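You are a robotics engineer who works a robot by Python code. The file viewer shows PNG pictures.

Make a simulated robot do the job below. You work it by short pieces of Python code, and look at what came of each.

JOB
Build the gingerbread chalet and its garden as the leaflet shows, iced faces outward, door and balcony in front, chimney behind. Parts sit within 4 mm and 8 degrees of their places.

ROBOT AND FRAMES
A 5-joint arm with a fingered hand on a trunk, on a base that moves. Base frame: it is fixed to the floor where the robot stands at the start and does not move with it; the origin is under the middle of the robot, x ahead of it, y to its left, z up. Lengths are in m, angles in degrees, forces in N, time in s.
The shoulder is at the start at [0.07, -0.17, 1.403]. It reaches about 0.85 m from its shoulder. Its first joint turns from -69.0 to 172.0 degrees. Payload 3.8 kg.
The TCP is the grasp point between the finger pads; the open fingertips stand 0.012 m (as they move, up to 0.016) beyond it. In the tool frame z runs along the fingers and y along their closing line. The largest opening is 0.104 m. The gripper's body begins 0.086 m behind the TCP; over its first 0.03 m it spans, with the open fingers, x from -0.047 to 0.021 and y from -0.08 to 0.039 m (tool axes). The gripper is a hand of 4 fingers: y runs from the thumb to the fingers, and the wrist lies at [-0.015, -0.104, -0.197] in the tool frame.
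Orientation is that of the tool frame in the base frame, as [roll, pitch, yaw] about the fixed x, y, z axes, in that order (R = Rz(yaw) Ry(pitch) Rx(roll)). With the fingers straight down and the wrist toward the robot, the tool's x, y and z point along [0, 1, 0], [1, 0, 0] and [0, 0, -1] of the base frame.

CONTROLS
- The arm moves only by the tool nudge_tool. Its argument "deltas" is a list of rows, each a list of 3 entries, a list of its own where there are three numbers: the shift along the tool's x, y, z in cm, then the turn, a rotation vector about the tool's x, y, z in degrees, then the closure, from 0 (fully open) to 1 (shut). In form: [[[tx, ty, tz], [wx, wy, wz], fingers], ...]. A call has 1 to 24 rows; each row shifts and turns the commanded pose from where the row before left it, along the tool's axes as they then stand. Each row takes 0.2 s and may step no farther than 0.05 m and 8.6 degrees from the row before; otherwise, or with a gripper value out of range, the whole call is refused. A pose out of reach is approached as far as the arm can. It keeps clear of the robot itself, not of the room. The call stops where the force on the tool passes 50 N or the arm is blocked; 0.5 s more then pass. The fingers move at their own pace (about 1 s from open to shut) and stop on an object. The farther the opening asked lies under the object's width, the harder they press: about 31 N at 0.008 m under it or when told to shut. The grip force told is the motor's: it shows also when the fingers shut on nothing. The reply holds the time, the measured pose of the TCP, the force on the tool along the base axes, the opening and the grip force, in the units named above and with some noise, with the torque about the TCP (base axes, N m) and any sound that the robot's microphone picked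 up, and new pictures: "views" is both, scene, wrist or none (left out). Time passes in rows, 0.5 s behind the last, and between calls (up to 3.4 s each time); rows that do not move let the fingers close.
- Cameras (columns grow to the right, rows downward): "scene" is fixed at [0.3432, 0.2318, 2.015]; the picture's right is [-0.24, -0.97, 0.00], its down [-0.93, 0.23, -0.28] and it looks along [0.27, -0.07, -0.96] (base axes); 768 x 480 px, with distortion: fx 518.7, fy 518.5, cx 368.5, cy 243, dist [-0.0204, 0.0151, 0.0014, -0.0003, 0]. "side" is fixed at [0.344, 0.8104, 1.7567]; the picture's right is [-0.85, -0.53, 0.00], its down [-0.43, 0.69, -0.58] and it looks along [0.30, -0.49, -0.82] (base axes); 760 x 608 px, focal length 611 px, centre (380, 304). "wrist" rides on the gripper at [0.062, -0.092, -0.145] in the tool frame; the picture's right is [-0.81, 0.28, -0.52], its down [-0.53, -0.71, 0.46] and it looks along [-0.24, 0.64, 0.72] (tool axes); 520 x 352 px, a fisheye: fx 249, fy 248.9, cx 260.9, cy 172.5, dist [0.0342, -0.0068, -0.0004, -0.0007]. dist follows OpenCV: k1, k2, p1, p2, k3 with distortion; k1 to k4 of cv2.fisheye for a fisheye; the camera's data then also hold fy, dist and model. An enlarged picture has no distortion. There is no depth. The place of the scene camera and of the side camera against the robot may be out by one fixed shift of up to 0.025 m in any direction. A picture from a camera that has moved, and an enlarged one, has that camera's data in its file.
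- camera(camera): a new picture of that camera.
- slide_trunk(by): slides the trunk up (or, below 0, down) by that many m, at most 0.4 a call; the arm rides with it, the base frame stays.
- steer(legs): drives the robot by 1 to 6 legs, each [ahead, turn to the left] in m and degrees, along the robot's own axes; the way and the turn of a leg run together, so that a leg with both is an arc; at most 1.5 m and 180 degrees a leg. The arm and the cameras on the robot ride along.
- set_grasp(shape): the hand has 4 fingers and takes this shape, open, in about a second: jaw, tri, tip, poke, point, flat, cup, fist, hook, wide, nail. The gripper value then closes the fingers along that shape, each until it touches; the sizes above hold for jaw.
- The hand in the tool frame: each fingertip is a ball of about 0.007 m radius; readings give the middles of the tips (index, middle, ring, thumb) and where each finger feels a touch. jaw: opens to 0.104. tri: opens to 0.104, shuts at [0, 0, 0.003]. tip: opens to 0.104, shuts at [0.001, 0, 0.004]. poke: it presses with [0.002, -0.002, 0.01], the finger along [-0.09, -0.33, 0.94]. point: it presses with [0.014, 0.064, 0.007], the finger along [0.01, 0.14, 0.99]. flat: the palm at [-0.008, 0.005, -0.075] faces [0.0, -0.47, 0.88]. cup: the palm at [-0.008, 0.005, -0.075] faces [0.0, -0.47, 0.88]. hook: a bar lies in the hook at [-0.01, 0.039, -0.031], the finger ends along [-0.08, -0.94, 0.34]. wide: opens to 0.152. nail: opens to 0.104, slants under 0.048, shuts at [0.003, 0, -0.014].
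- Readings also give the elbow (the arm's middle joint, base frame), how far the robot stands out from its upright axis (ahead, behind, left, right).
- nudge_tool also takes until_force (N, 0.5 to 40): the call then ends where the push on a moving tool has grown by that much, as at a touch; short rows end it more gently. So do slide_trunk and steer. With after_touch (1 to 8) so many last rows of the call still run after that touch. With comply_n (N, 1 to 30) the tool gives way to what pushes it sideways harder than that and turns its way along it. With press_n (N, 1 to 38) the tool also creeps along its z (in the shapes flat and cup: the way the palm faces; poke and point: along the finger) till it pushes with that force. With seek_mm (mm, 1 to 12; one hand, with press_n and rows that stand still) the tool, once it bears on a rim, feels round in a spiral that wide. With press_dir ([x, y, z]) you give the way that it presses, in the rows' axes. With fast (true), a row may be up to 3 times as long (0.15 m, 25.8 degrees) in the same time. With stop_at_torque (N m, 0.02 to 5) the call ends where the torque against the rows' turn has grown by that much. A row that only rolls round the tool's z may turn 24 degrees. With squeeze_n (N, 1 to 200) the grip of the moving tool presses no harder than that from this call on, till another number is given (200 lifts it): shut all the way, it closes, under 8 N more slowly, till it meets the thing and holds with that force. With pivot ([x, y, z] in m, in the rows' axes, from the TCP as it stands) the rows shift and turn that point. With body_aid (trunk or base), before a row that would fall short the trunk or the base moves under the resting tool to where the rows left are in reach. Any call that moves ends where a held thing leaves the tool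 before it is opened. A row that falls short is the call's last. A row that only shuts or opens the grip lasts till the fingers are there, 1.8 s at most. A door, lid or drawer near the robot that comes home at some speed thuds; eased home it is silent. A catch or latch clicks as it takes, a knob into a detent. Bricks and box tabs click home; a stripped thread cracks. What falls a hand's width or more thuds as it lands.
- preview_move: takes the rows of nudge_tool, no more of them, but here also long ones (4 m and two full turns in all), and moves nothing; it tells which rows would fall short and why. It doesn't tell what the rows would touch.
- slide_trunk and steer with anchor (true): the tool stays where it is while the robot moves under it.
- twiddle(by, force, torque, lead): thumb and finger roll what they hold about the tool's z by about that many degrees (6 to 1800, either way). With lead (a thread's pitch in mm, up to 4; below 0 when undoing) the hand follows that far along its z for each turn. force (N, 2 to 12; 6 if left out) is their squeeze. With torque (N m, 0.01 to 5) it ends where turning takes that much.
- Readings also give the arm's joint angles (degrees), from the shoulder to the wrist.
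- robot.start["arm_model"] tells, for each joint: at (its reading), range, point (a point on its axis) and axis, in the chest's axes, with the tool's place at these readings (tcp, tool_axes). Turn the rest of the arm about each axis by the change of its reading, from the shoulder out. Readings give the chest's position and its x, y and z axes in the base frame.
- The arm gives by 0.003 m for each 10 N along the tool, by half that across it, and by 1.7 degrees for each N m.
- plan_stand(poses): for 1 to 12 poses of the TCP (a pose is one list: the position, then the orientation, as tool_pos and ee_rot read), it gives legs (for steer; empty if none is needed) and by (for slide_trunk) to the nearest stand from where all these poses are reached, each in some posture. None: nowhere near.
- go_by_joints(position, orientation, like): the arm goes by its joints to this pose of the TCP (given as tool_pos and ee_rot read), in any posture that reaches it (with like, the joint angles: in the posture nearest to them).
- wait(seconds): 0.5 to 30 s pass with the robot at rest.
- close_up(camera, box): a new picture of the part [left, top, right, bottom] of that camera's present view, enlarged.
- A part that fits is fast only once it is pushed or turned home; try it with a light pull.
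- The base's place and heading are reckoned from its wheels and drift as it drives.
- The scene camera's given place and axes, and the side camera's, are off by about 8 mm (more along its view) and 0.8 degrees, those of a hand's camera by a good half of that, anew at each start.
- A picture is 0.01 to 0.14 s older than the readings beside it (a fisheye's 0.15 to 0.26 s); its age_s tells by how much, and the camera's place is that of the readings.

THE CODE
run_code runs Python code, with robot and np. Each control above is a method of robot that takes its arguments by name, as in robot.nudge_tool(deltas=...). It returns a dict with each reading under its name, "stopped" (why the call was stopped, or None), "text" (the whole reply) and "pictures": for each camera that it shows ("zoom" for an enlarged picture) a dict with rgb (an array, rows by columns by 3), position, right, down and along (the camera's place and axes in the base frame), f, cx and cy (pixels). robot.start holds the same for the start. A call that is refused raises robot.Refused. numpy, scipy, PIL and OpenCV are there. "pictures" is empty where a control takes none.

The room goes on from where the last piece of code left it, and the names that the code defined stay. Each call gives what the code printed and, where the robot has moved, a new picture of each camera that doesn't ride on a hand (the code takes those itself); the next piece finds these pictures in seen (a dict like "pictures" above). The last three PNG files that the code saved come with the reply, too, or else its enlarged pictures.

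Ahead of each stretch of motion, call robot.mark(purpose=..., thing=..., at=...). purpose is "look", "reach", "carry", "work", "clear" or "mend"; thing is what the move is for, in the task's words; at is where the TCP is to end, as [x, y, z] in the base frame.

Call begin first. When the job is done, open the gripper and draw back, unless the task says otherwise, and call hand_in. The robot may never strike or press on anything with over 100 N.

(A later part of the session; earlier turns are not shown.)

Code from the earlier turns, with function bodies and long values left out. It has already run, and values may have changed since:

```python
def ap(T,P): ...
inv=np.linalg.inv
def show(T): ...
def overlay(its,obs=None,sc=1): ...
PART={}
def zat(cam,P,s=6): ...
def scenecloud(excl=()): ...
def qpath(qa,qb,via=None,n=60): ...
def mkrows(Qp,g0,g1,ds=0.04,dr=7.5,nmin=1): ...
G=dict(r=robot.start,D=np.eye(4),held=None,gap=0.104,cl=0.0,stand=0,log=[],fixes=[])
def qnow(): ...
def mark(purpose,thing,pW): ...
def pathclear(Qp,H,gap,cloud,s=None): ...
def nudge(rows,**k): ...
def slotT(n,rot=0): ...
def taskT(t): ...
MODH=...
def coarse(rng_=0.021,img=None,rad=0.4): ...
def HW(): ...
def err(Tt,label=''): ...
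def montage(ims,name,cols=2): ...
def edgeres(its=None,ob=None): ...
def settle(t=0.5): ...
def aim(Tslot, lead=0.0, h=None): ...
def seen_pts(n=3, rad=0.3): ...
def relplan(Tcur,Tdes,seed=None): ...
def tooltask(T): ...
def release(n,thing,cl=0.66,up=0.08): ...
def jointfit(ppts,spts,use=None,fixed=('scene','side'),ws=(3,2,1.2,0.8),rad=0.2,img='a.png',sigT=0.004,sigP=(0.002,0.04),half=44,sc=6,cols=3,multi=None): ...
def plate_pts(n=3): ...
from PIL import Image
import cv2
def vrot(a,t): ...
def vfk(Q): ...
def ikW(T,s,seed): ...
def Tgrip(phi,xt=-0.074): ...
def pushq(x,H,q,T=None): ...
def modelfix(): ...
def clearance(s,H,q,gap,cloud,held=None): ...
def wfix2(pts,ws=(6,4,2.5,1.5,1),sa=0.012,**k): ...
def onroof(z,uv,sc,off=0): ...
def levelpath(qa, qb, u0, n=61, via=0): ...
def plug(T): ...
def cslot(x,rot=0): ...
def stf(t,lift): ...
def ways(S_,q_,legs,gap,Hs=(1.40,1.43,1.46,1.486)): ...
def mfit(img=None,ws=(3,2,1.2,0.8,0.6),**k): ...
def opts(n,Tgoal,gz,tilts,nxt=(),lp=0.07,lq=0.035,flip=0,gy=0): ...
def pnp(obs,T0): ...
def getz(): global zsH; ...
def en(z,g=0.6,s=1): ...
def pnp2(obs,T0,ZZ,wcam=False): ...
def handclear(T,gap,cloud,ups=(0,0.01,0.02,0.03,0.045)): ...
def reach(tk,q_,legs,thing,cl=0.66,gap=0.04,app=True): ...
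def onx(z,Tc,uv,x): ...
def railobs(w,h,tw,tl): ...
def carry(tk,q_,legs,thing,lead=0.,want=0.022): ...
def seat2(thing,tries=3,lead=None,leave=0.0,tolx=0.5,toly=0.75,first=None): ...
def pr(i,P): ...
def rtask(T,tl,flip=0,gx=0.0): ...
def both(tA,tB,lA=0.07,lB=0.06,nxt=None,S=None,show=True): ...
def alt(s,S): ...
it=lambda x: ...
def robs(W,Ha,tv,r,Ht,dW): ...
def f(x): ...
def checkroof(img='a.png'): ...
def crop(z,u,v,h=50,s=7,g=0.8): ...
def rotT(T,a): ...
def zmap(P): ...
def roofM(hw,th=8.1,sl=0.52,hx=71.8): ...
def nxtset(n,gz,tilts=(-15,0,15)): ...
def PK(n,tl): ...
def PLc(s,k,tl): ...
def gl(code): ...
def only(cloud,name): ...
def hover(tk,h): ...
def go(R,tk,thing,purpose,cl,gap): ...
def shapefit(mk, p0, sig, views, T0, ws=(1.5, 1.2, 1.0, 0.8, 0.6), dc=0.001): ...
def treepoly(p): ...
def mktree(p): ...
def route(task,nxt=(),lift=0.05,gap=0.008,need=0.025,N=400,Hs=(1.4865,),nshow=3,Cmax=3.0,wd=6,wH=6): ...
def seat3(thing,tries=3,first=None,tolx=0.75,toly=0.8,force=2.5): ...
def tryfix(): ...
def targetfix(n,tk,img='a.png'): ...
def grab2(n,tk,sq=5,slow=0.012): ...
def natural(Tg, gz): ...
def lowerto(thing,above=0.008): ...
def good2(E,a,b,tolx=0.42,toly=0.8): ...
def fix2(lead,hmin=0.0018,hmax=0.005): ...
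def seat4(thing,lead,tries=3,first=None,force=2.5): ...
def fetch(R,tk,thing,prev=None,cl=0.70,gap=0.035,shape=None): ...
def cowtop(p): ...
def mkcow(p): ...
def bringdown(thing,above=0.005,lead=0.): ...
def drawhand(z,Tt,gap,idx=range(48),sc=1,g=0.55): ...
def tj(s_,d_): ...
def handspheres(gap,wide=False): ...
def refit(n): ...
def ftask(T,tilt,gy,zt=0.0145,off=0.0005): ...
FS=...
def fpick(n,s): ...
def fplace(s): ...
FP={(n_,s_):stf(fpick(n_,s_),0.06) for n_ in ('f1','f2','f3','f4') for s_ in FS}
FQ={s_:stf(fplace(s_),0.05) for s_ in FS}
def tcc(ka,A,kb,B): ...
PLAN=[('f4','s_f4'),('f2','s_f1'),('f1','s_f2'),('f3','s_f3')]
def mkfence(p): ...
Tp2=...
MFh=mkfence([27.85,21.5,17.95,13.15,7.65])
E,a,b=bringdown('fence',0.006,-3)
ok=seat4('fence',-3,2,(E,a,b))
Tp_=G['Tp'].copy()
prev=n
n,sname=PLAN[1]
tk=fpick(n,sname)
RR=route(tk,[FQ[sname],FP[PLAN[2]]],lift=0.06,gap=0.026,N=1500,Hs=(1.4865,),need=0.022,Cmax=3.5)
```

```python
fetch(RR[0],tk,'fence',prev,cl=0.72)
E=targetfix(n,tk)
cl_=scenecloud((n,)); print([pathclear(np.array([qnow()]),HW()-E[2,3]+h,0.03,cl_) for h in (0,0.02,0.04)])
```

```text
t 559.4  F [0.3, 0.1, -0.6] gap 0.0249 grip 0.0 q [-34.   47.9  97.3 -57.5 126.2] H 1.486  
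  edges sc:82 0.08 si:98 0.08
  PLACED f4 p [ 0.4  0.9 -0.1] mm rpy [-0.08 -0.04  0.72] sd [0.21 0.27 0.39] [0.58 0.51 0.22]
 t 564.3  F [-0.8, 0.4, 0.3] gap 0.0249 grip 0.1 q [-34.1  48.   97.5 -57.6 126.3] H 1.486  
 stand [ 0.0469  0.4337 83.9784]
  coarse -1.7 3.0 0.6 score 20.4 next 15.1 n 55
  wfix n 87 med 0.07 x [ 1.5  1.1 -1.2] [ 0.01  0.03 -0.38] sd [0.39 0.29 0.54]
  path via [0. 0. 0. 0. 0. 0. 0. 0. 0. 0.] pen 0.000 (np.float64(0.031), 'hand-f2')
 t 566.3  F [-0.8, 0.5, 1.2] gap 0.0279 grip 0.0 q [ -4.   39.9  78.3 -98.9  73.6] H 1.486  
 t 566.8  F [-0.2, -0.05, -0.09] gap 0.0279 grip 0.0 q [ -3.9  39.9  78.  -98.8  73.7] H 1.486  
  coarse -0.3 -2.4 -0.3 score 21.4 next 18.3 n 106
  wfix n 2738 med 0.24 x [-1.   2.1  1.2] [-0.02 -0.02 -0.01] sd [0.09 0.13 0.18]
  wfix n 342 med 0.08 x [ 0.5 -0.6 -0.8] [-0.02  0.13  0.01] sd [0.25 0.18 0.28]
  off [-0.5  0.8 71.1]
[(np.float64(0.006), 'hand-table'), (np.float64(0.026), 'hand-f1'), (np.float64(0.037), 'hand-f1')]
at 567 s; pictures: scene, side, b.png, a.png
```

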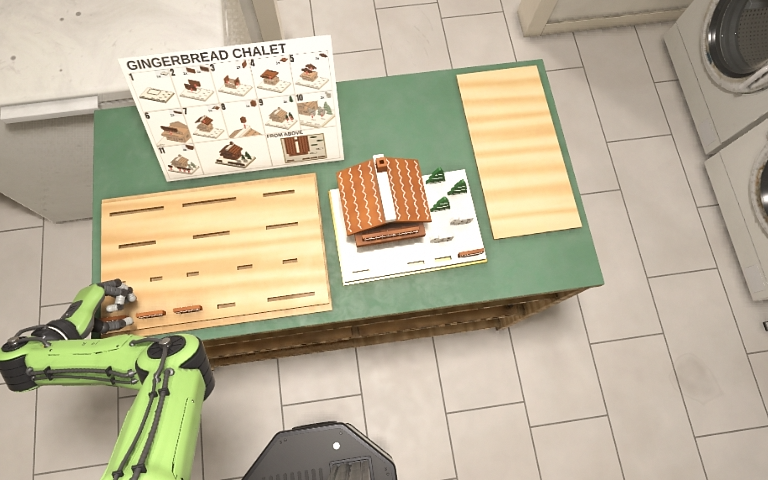

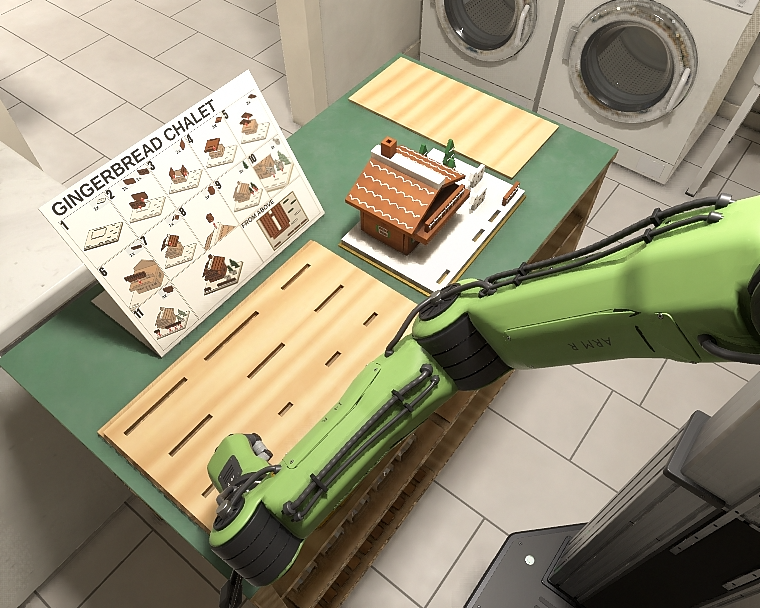

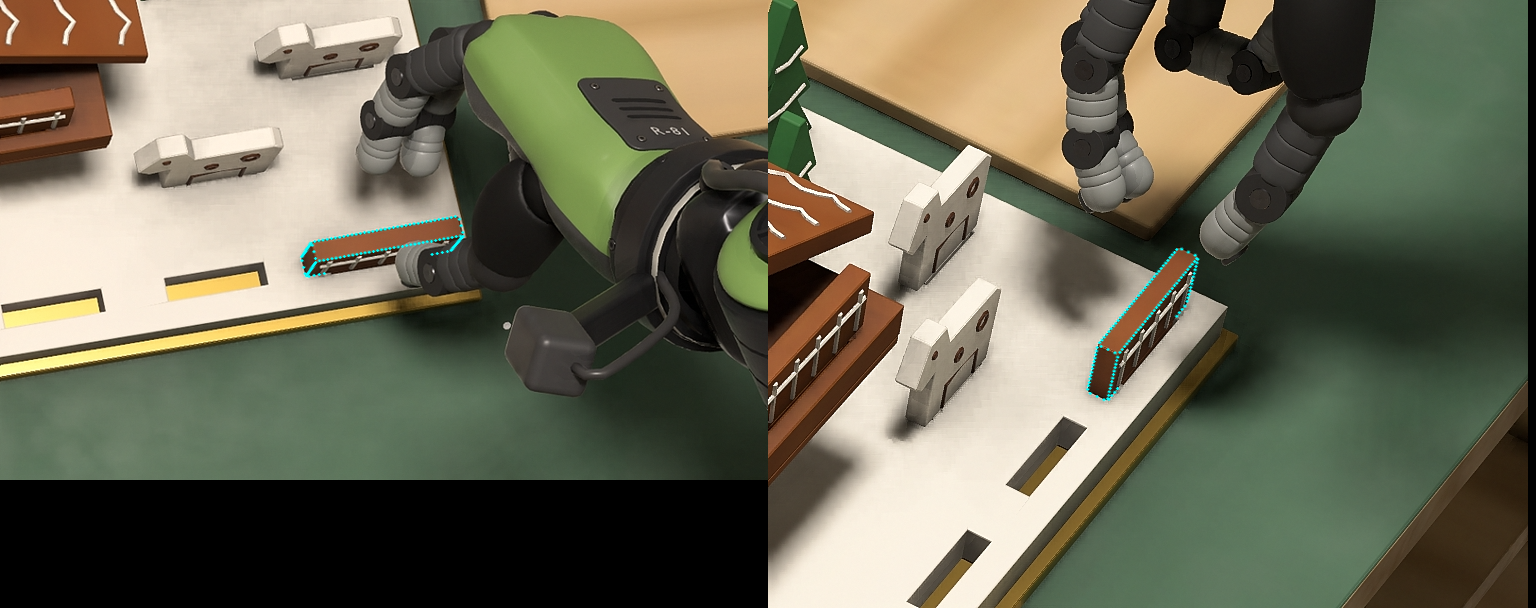

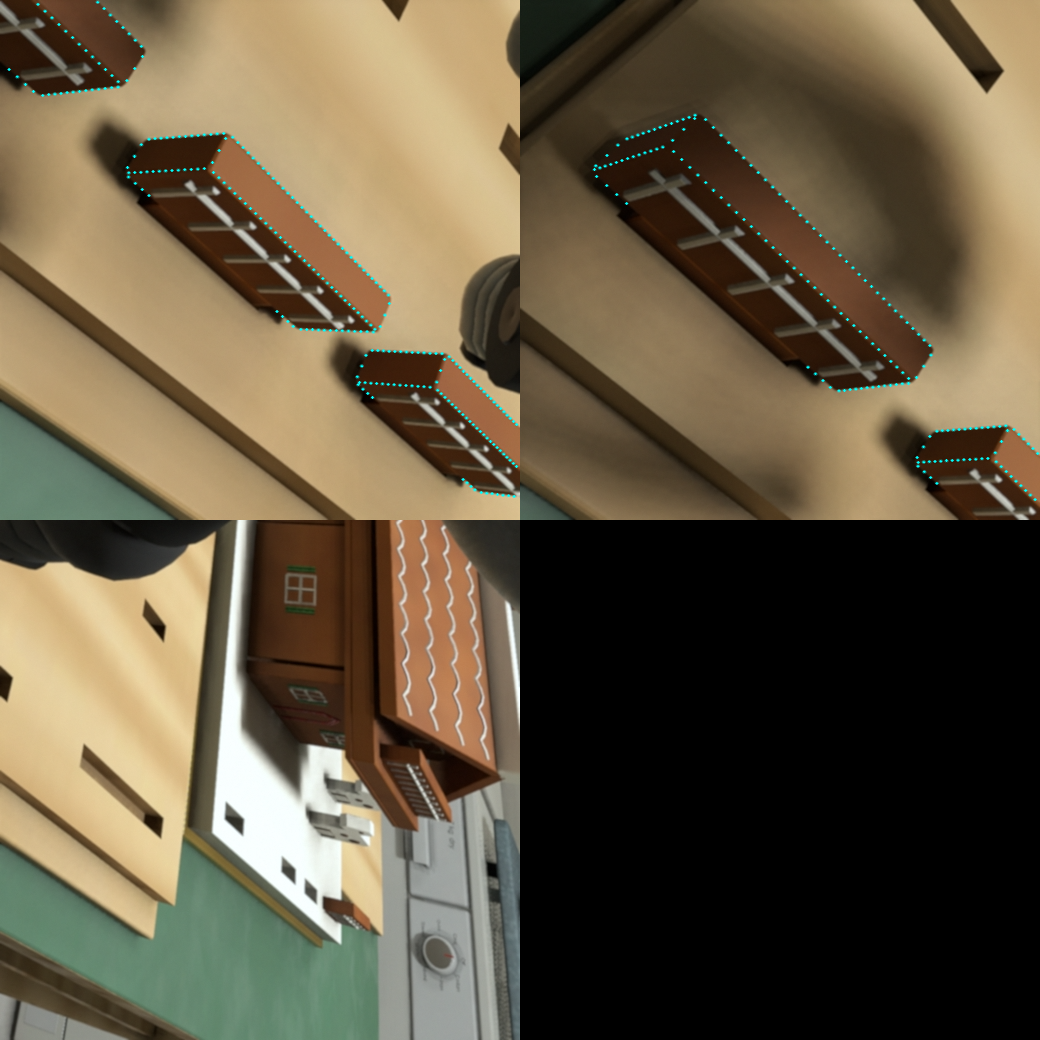

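```python
ok=grab2(n,tk,7); print(ok,G['r']['touch'])
if ok:
    Tslot=slotT(sname,0); tkp=tooltask(aim(Tslot,FS[sname]['lead'])@inv(G['held'][1])); print(show(G['held'][1]))
    print(handclear(taskT(tkp),0.008,scenecloud(),ups=np.arange(0,0.15,0.004)))
    RR=route(tkp,[FP[PLAN[2]],FQ[PLAN[2][1]]],N=1200,Hs=(1.46,1.4865),need=0.022)
```

```text
t 568.2  F [0.3, -0.1, 0.0] gap 0.0279 grip 0.0 q [ -3.8  39.9  77.9 -98.6  73.6] H 1.414  
 t 569.9  F [-0.07, 0.21, 0.27] gap 0.0046 grip 6.8 q [ -3.8  39.9  77.8 -98.6  73.6] H 1.414 [3.3, 3.5, None, -3.7] 
  tips [[0.0087, 0.009, 0.004], [-0.008, 0.0085, 0.0041], [-0.0252, -0.0071, -0.0597], [-0.0003, -0.0097, 0.0033]]
True [[0.0089, 0.0033, 0.0044], [-0.0078, 0.0035, 0.0041], None, [0.0004, -0.0037, 0.0029]]
p [-6.6 -0.  24.2] mm rpy [-149.5    -0.11   89.68]
(np.float64(10.1), np.int64(17), np.str_('ceil'))
  15.2 (best 14.8) arm first H 1.4865 [ 0.011  0.34  56.416] [-30.  50.  93. -78.  70.] Hp 1.415 C 0.8 det 0.01 [[-0.105, -27.5]] 0.022 hand-ceil 0.039 part-f3
  15.3 (best 14.8) arm first H 1.4865 [ 0.002  0.296 60.   ] [-26.  48.  91. -81.  70.] Hp 1.417 C 0.8 det 0.00 [[-0.15, -22.35]] 0.028 hand-roof 0.038 part-f3
  15.3 (best 14.8) drive first H 1.4865 [ 0.014  0.355 53.916] [-30.  51.  95. -78.  69.] Hp 1.407 C 0.8 det 0.00 [[-0.09, -30.0]] 0.037 part-f3 0.023 hand-roof
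at 570 s; pictures: scene, side
```

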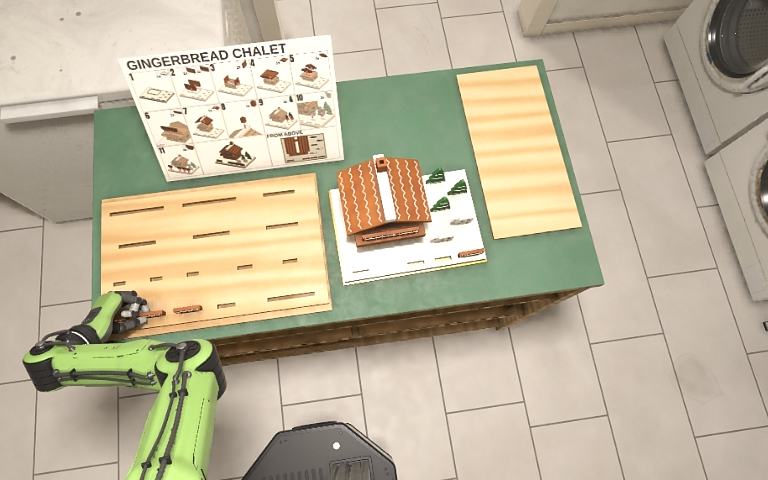

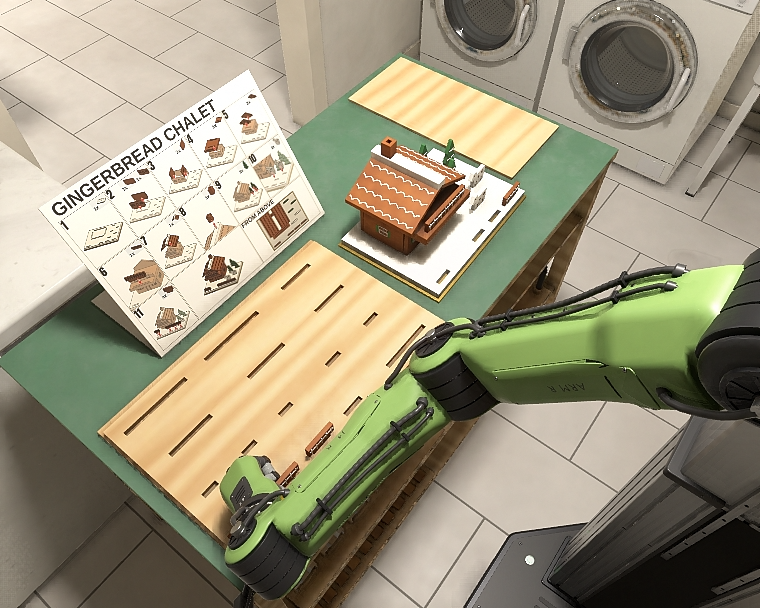

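```python
R=RR[2]; go(R,tkp,'fence','carry',1.0,0.008); settle()
coarse(); WP=[(0,0.016,0.005)]
jointfit(WP,plate_pts(2)+seen_pts(2),ws=(4,3,2,1.2,0.8),img='a.png',rad=0.35,sigP=(0.002,0.06)); E,a,b=err(Tslot)
Td_=aim(Tslot,-2)@inv(G['held'][1]); q1,dz=relplan(G['Tt'],Td_,R['q']); cloud=scenecloud(); print(q1,dz,handclear(Td_,0.008,cloud,ups=np.arange(0,0.15,0.004)),pathclear(qpath(qnow(),q1),HW(),0.008,cloud))
```

```text
t 571.3  F [0.0, 0.2, 0.3] gap 0.0047 grip 7.1 q [ -3.9  39.9  78.1 -98.8  73.7] H 1.487 [4.2, 3.6, None, -3.8] 
 t 573.6  F [-0.1, -0.6, -0.3] gap 0.0047 grip 7.5 q [ -3.8  39.9  78.  -98.8  73.6] H 1.487 [4.0, 3.3, None, -3.3] 
 stand [ 0.0137  0.3543 53.4452]
 t 574.1  F [0.0, -0.26, -0.18] gap 0.0047 grip 6.3 q [ -3.8  39.9  78.  -98.8  73.6] H 1.487 [4.3, 4.8, None, -3.8] 
  coarse 1.3 1.6 0.6 score 17.8 next 14.3 n 371
  edges wrH:55 0.04 scH:64 0.09 wr:957 0.05
  inl 0.60 dtool [0.2 2.3 1. ] dgrip [-0.9 -0.4  0.7] [-0.3  0.1 -1.8] sd [0.14 0.28 0.29] [0.44 0.25 0.31]
  in tool p [-7.4 -0.9 23.8] mm rpy [-149.86   -1.09   91.16]
  ERR  p [-4.4 60.9 75.6] mm rpy [  0.22   0.55 -33.63] | tab ends [ 5.46 76.04 62.54] [-14.48  46.06  62.4 ]
[-31.3182  51.6875  96.5497 -77.2816  69.0335] -0.08575007815850899 (np.float64(10.8), np.int64(15), np.str_('ceil')) (np.float64(0.024), 'hand-roof')
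at 574 s; pictures: scene, side, a.png
```

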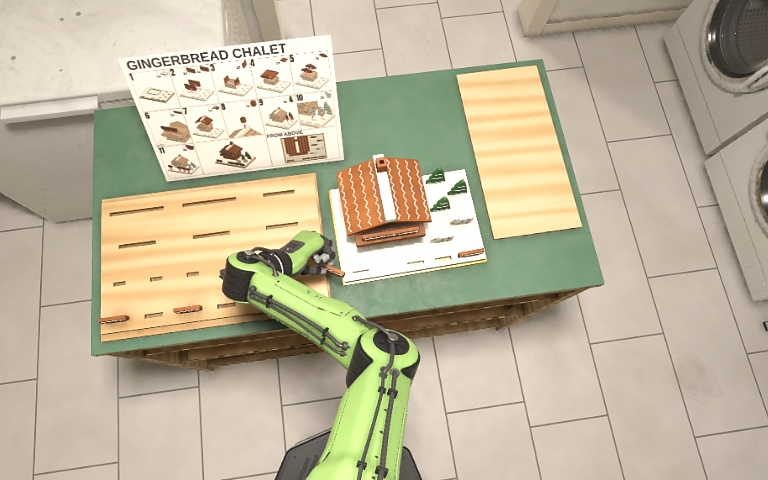

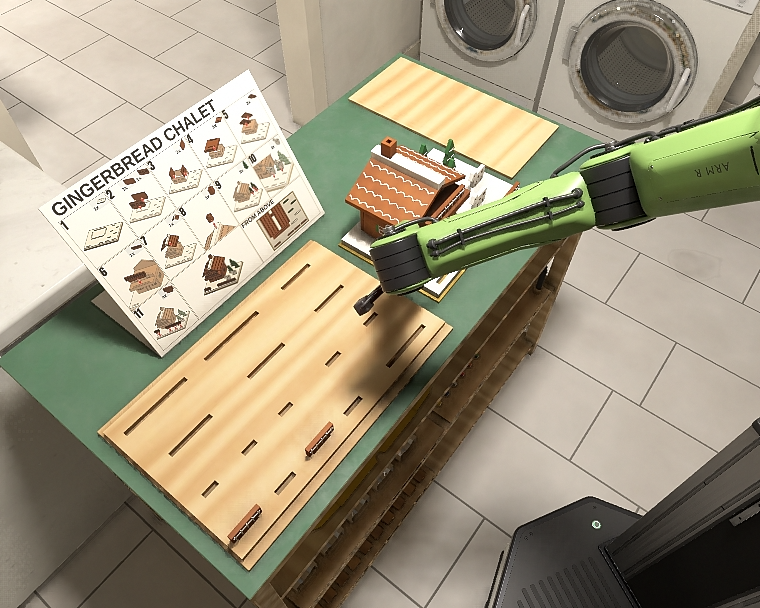

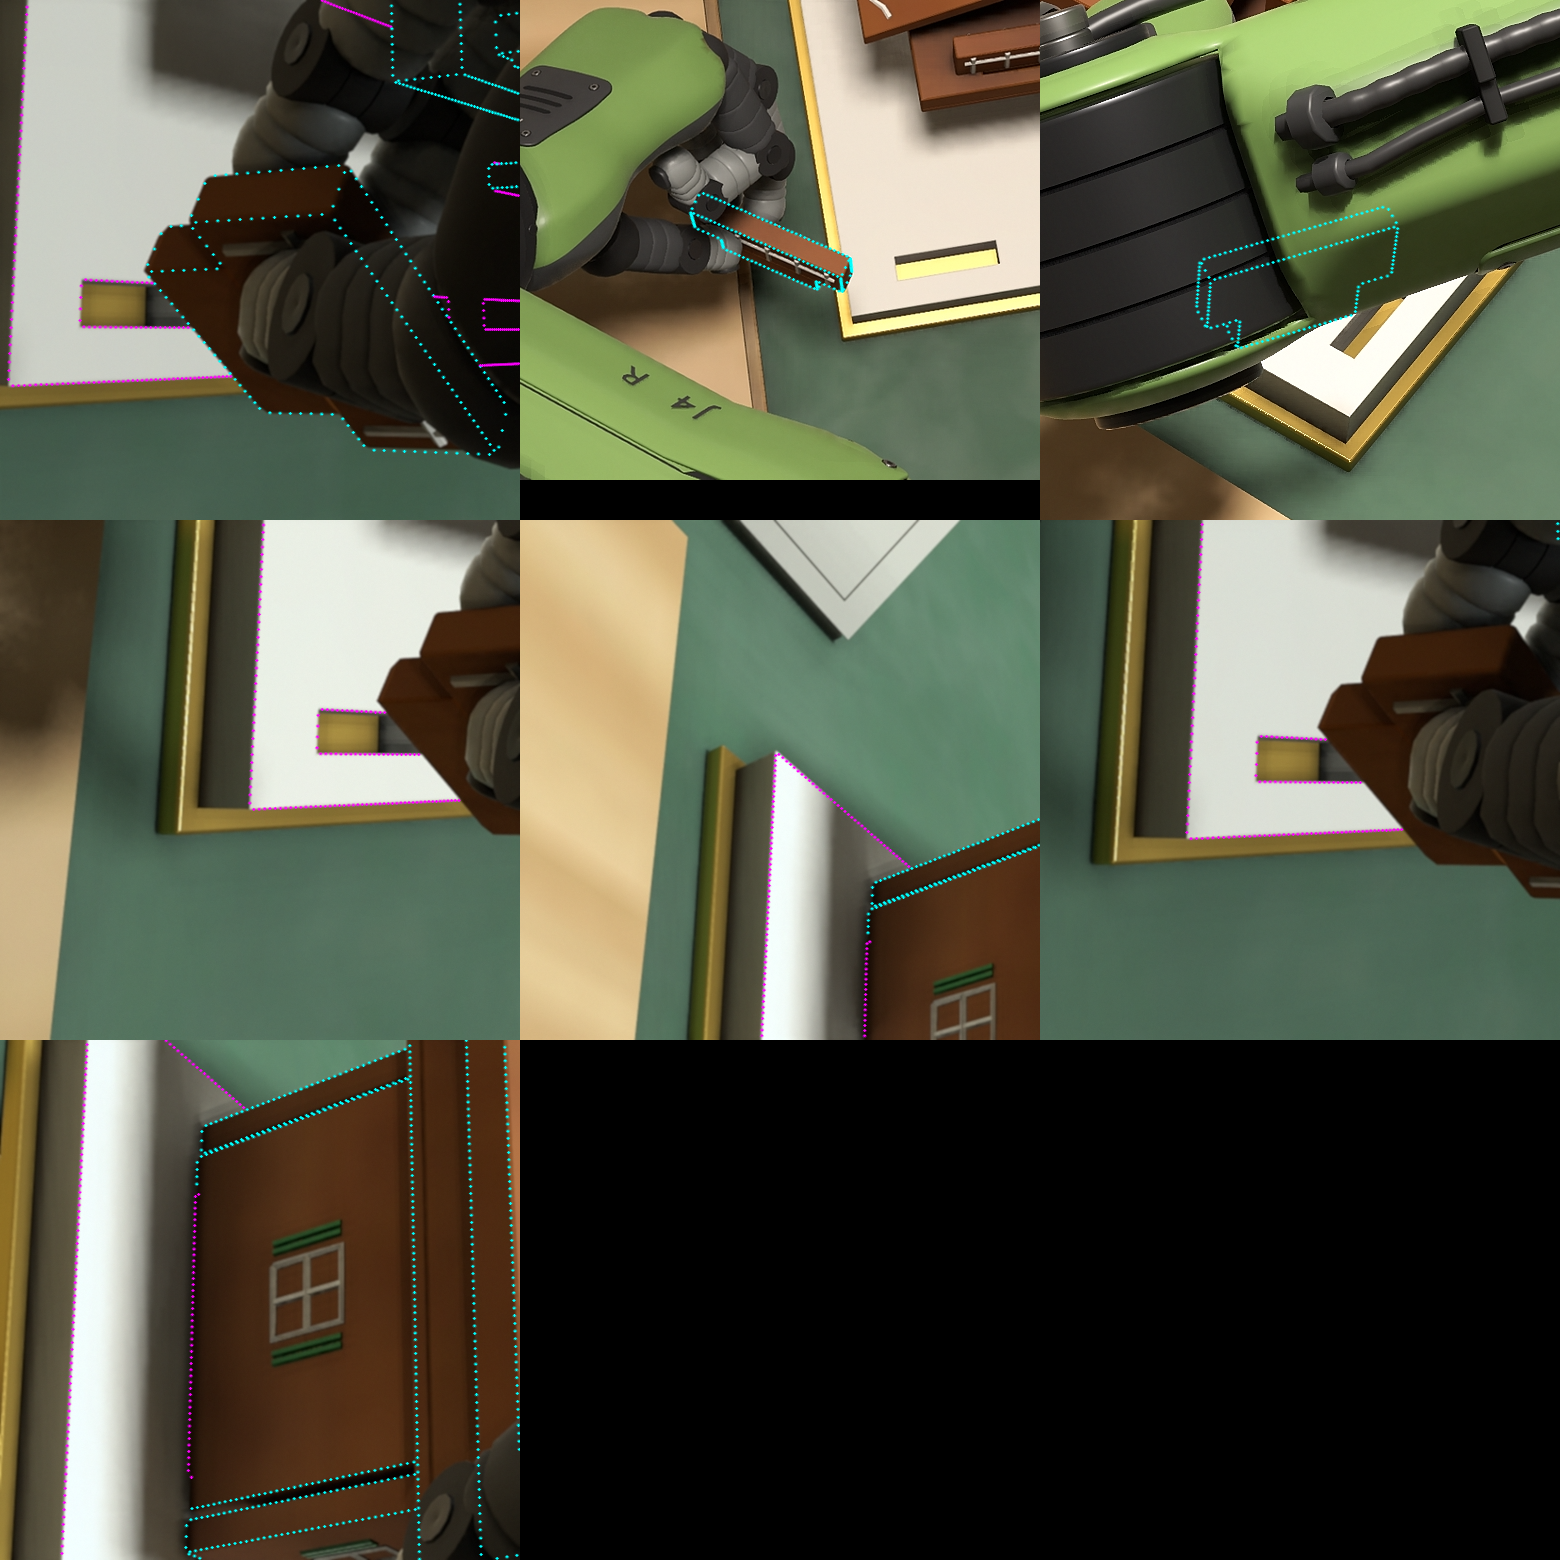

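```python
G['Tg0']=G['held'][1].copy(); mark('carry','fence',Td_[:3,3])
nudge(mkrows(qpath(qnow(),q1),1,G['cl'],nmin=5)); settle()
jointfit(WP,plate_pts(2)+seen_pts(2),ws=(4,3,2,1.2,0.8),img='a.png',rad=0.3,sigP=(0.002,0.06)); E,a,b=err(Tslot)
T=G['Tt'].copy(); T[2,3]-=E[2,3]; print(handclear(T,0.008,scenecloud(),ups=np.arange(0,0.09,0.004)))
z=zat('scene',ap(G['Tt'],[0,0.02,-0.02])); Image.fromarray(drawhand(z,G['Tt'],0.008,range(36),2)).save('b.png')
```

```text
t 575.7  F [0.4, 0.1, -0.5] gap 0.0047 grip 7.1 q [-31.6  51.9  96.9 -77.3  69.4] H 1.487 [3.9, 3.9, None, -4.0] 
 t 576.2  F [-0.15, 0.22, -0.6] gap 0.0047 grip 7.3 q [-31.5  51.8  96.8 -77.3  69.4] H 1.487 [3.7, 4.5, None, -3.7] 
  edges wrH:41 0.06 scH:68 0.03 siH:3 0.19 wr:1125 0.07
  inl 0.66 dtool [-0.9 -0.8 -1.4] dgrip [-0.4  0.5  0.3] [ 0.3  0.1 -0.2] sd [0.14 0.27 0.31] [0.55 0.26 0.34]
  in tool p [-7.1 -1.3 23.3] mm rpy [-149.6    -1.26   91.31]
  ERR  p [-1.3  1.  86. ] mm rpy [-1.75 -0.09 -0.19] | tab ends [-1.23 18.6  72.26] [ -1.35 -17.38  73.36]
(np.float64(11.5), np.int64(17), np.str_('ceil'))
at 576 s; pictures: scene, side, a.png, b.png
```

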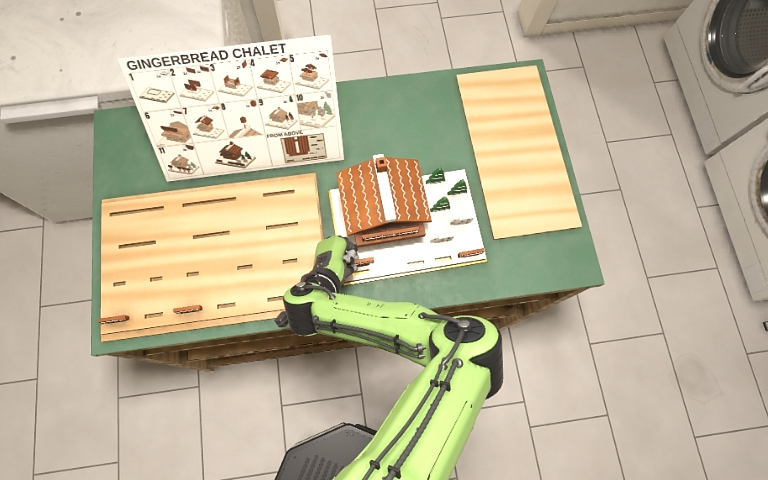

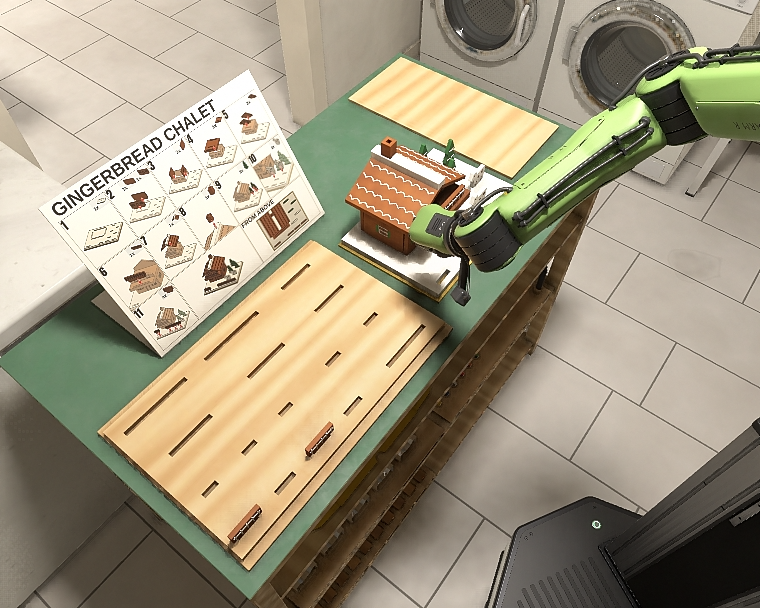

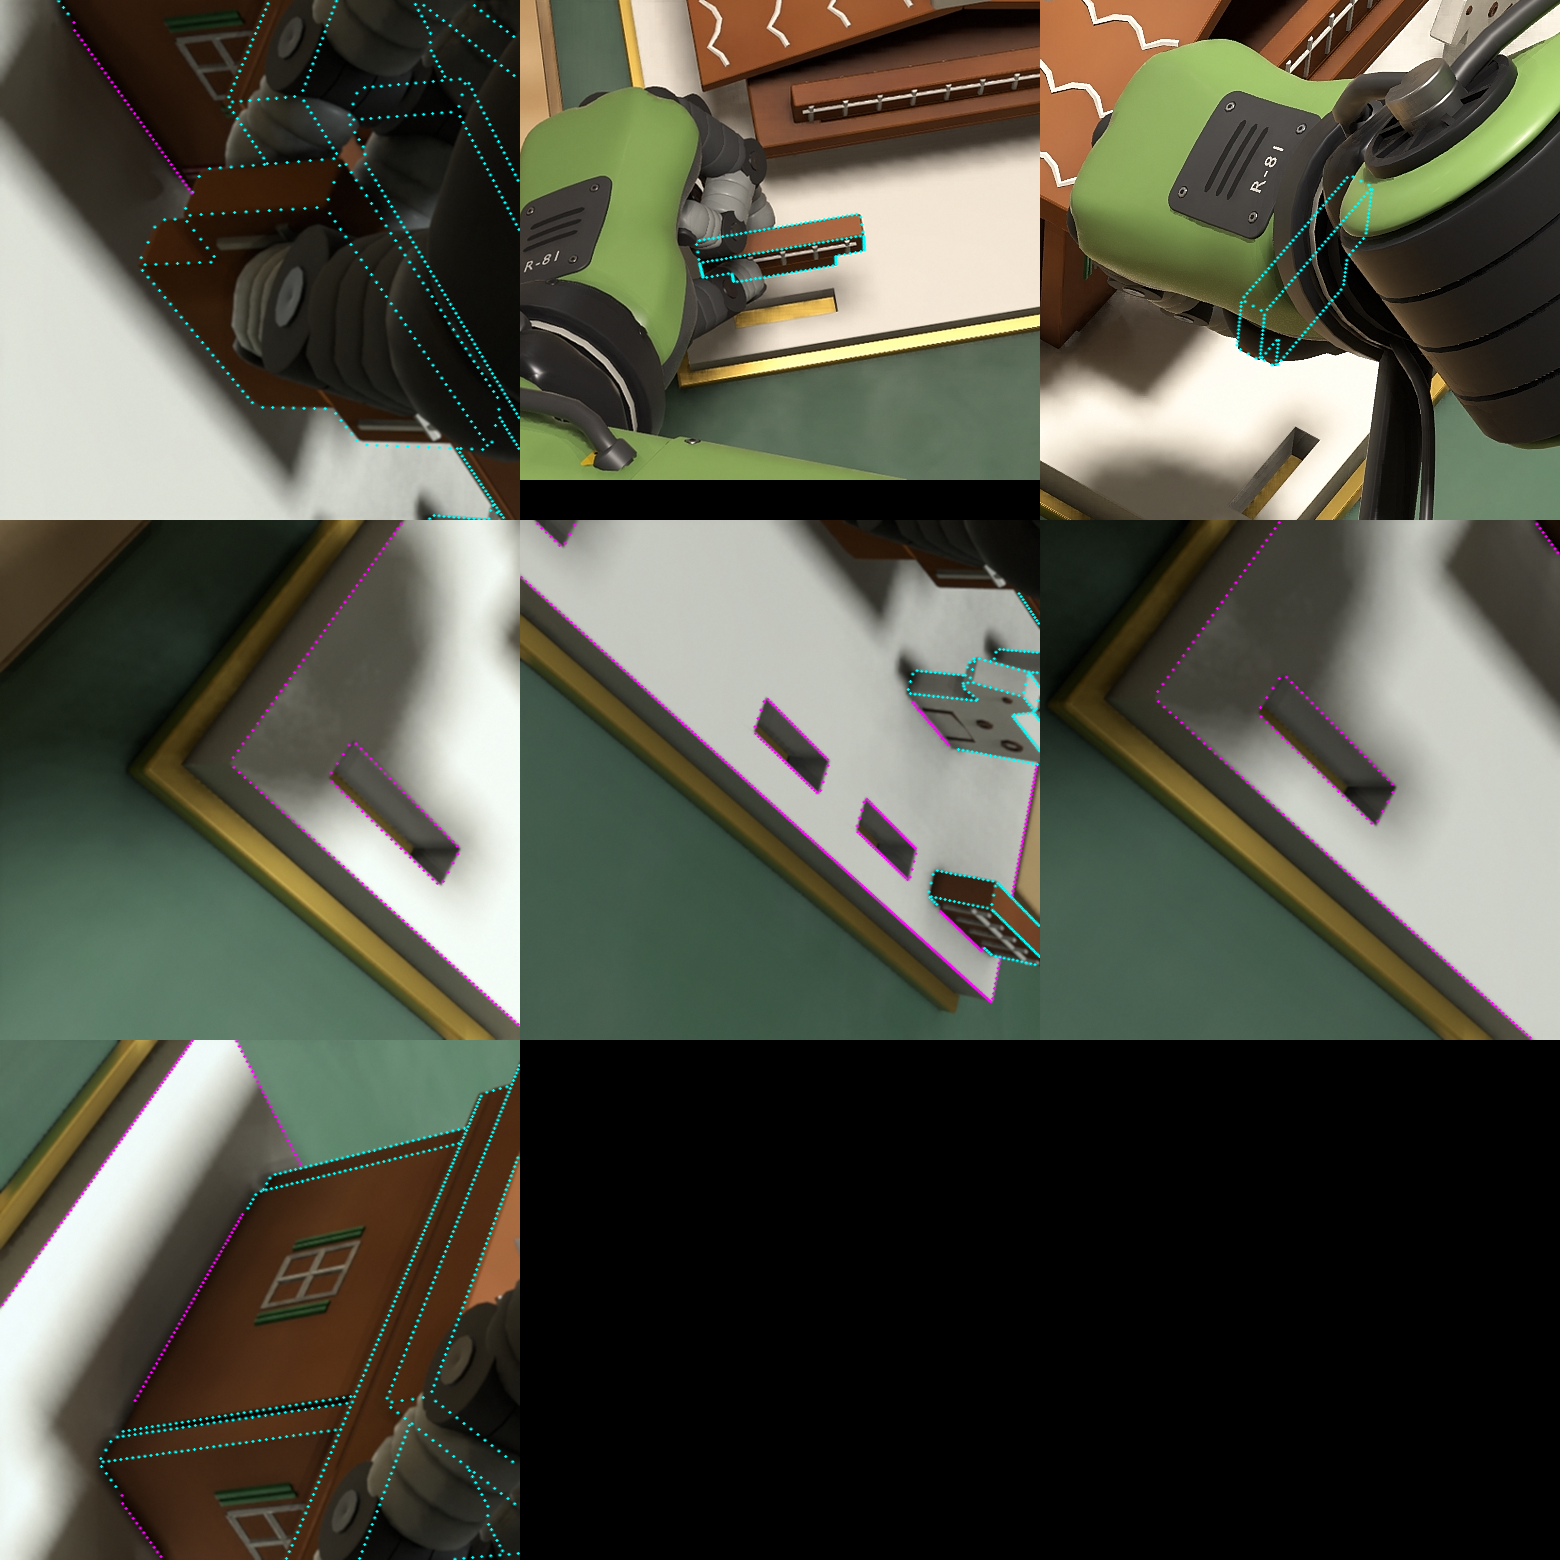

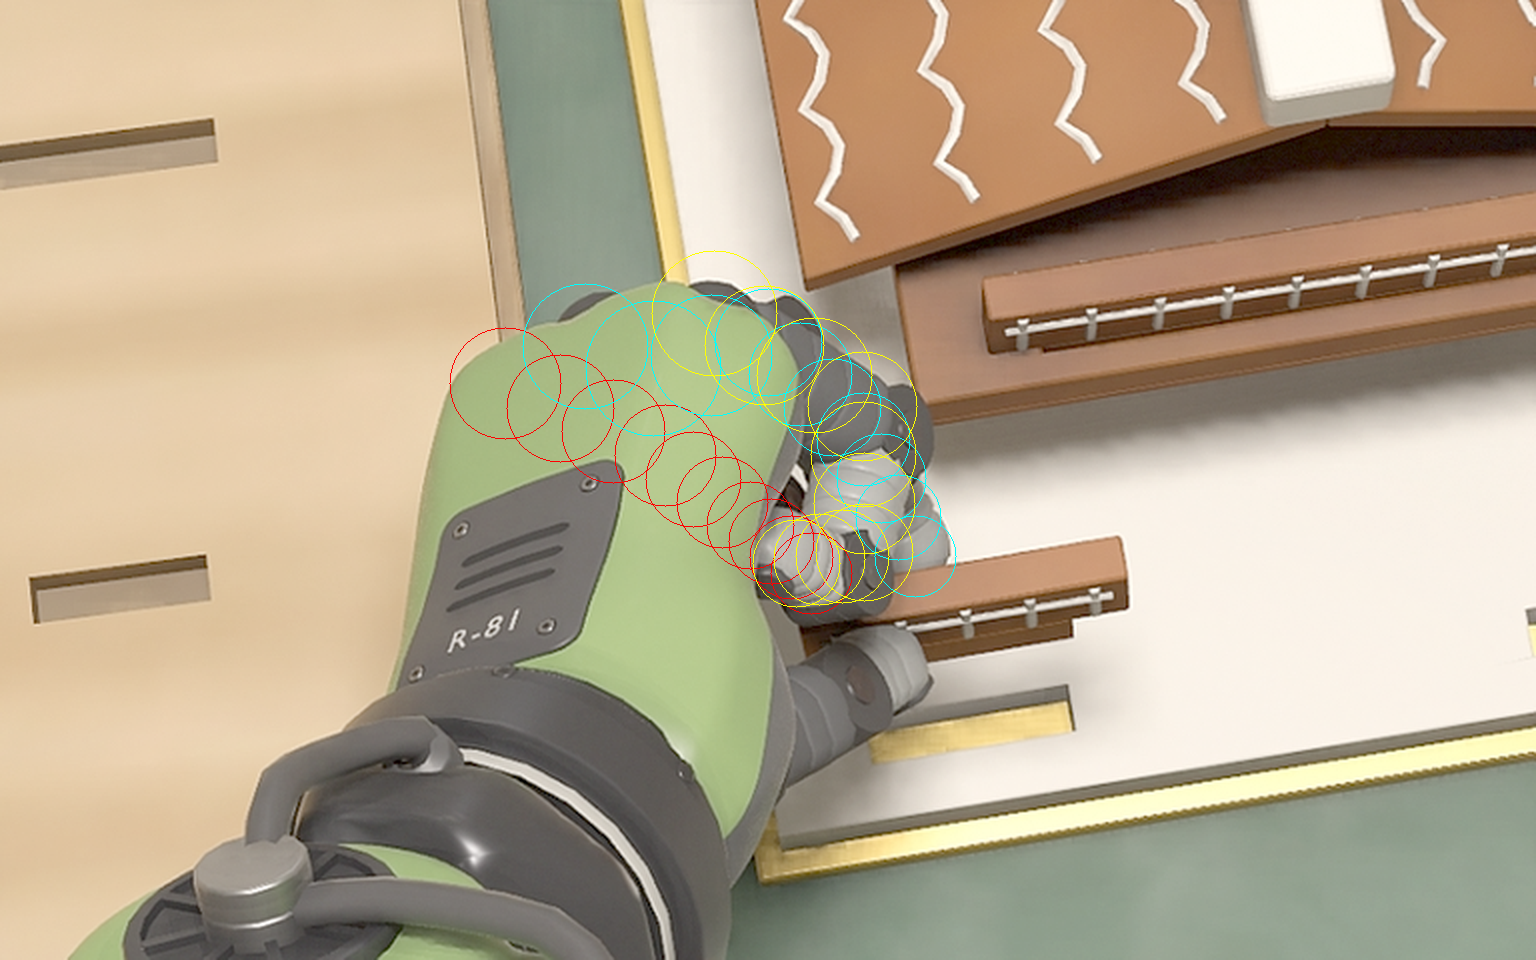

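```python
E,a,b=lowerto('fence',0.006)
print(handclear(G['Tt'],0.008,scenecloud(),ups=np.arange(-0.018,0.01,0.003)))
```

```text
(np.float64(11.1), np.int64(15), np.str_('ceil'))
 t 577.6  F [-0.8, 0.1, -0.2] gap 0.0047 grip 7.6 q [-31.5  51.7  96.6 -77.1  69.4] H 1.420 [4.2, 3.4, None, -4.4] 
 t 578.1  F [-0.01, -0.5, -0.09] gap 0.0047 grip 7.4 q [-31.5  51.7  96.5 -77.1  69.4] H 1.420 [3.4, 4.3, None, -5.1] 
  edges wrH:44 0.07 scH:58 0.06 wr:608 0.05
  inl 0.57 dtool [ 1.  -0.1 -0.9] dgrip [-0.  0.  0.] [0.1 0.1 0.1] sd [0.16 0.29 0.32] [0.51 0.3  0.33]
  in tool p [-7.1 -1.3 23.2] mm rpy [-149.51   -1.28   91.16]
  ERR  p [-0.8  0.3 18.6] mm rpy [-1.67  0.05 -0.15] | tab ends [-0.74 17.93  4.91] [ -0.83 -18.05   5.96]
(np.float64(10.6), np.int64(17), np.str_('ceil'))
at 578 s; pictures: scene, side, a.png
```

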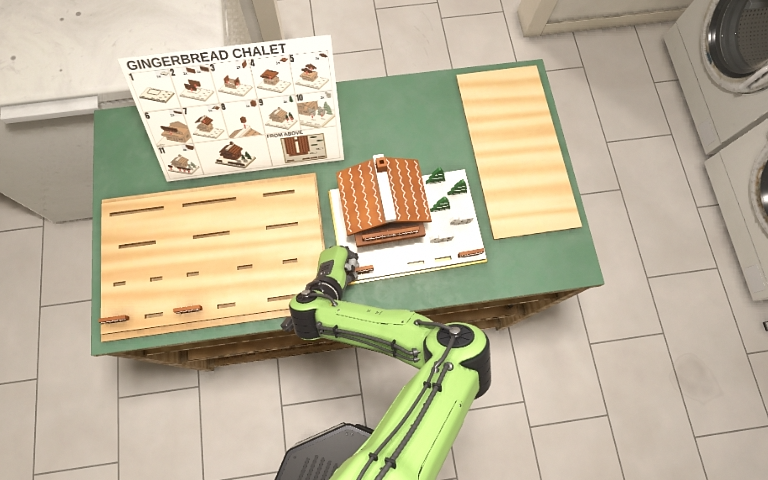

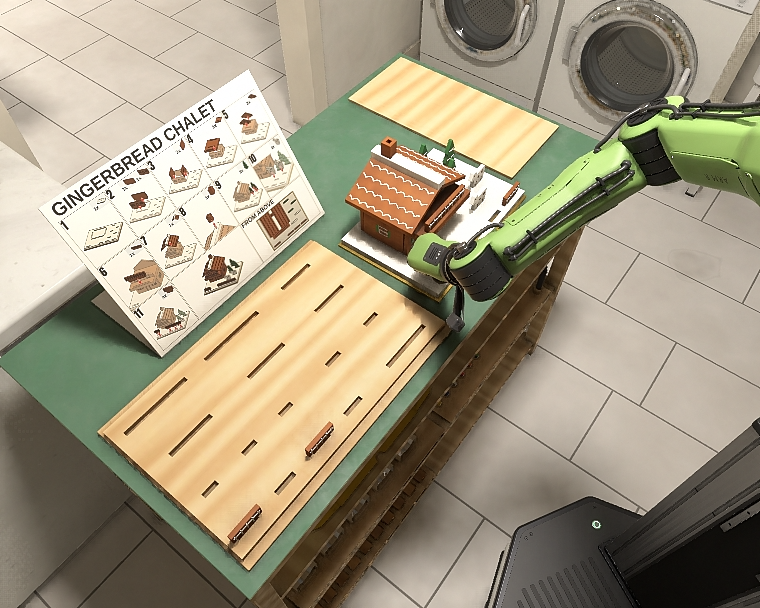

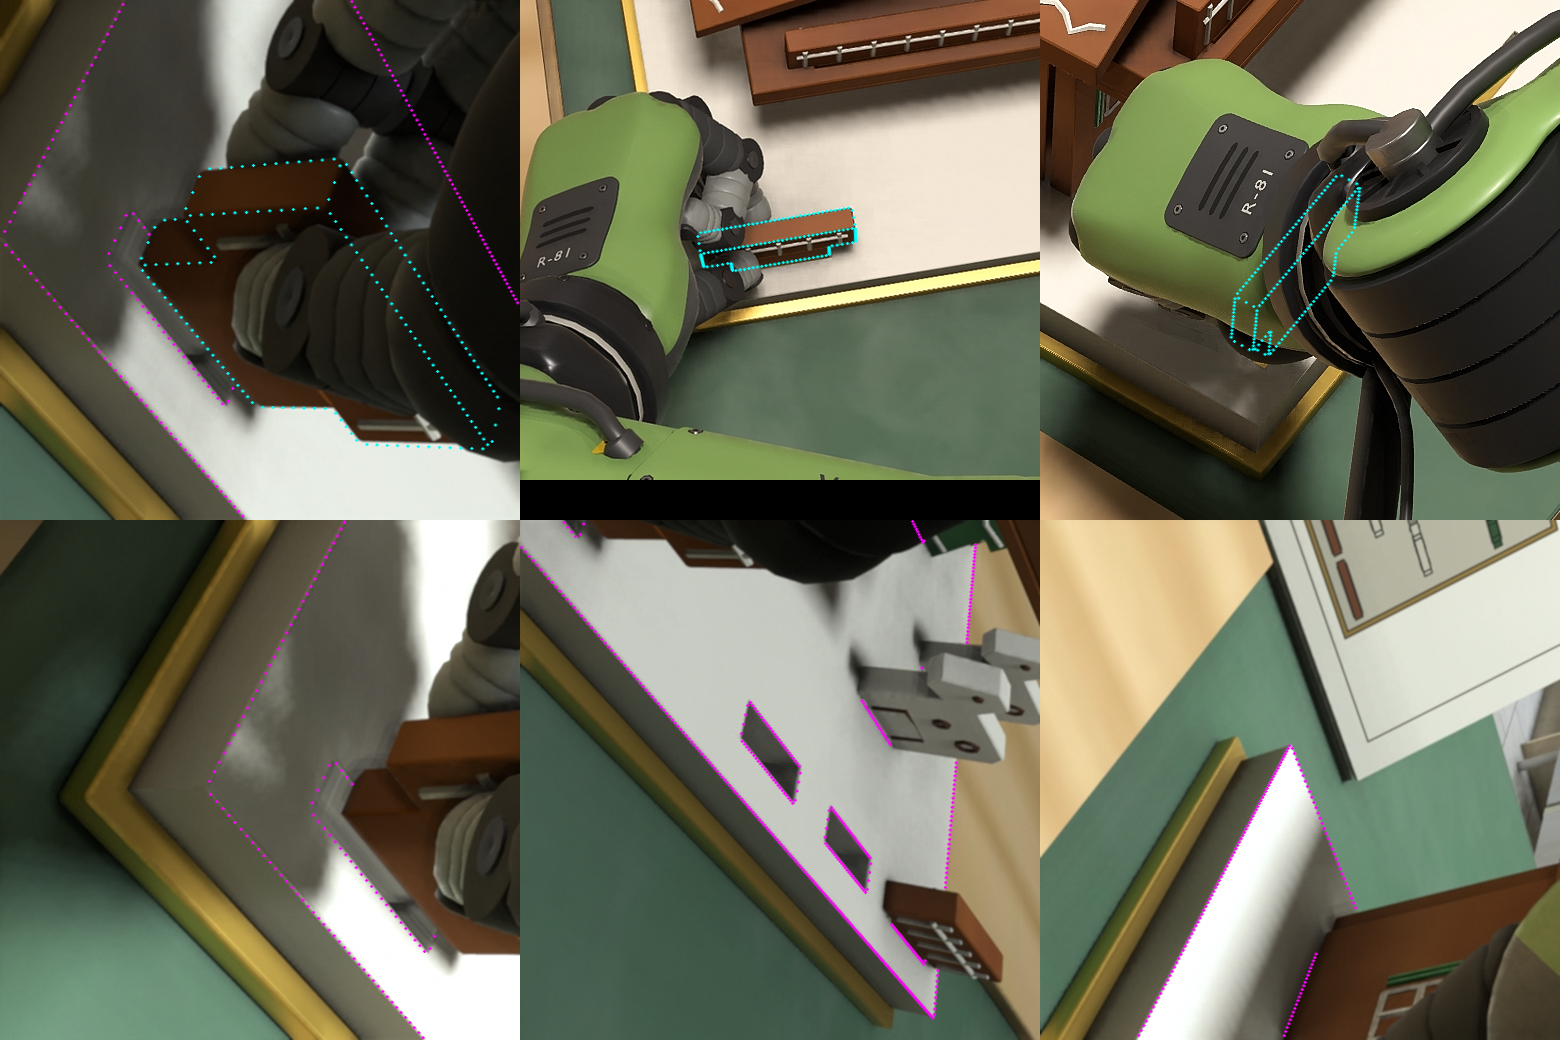

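```python
WP=[(0,0.016,0.005),(0,-0.018,0.0)]; USE=('plate',); SP=[]
E,a,b=mfit('a.png'); edgeres()
views=[(z,Tc,oc) for z,Tc,M,T,oc in G['its'] if M is G['held'][0]]
ov=overlay([(views[2][0],views[2][1],G['held'][0],G['Tp'],[])])[0]
montage([crop(views[2][0],400,240,70,5),cv2.resize(ov[170:310,330:470],None,fx=5,fy=5,interpolation=cv2.INTER_CUBIC)],'b.png')
```

```text
edges wrH:82 0.07 scH:52 0.06 wr:745 0.04
  inl 0.50 dtool [ 0.1 -0.1 -0.1] dgrip [ 0. -0.  0.] [-0.1 -0.1 -0.1] sd [0.17 0.27 0.29] [0.38 0.28 0.29]
  in tool p [-7.1 -1.3 23.2] mm rpy [-149.59   -1.24   91.25]
  ERR  p [-0.7  0.2 18.5] mm rpy [-1.76 -0.05 -0.22] | tab ends [-0.61 17.8   4.82] [ -0.75 -18.19   5.92]
wrist [([-4, 0, -13], 7, -0.03), ([-4, 28, 11], 10, -0.38), ([4, 28, 11], 12, -0.11)]
wrist [([-4, 0, -13], 7, -0.03), ([-4, 28, 11], 5, -0.38), ([4, 28, 11], 11, -0.08)]
scene [([-4, 0, -13], 4, 0.12), ([-4, 0, 22], 20, -0.08), ([4, 0, 22], 22, -0.03)]
at 578 s; pictures: a.png, b.png
```

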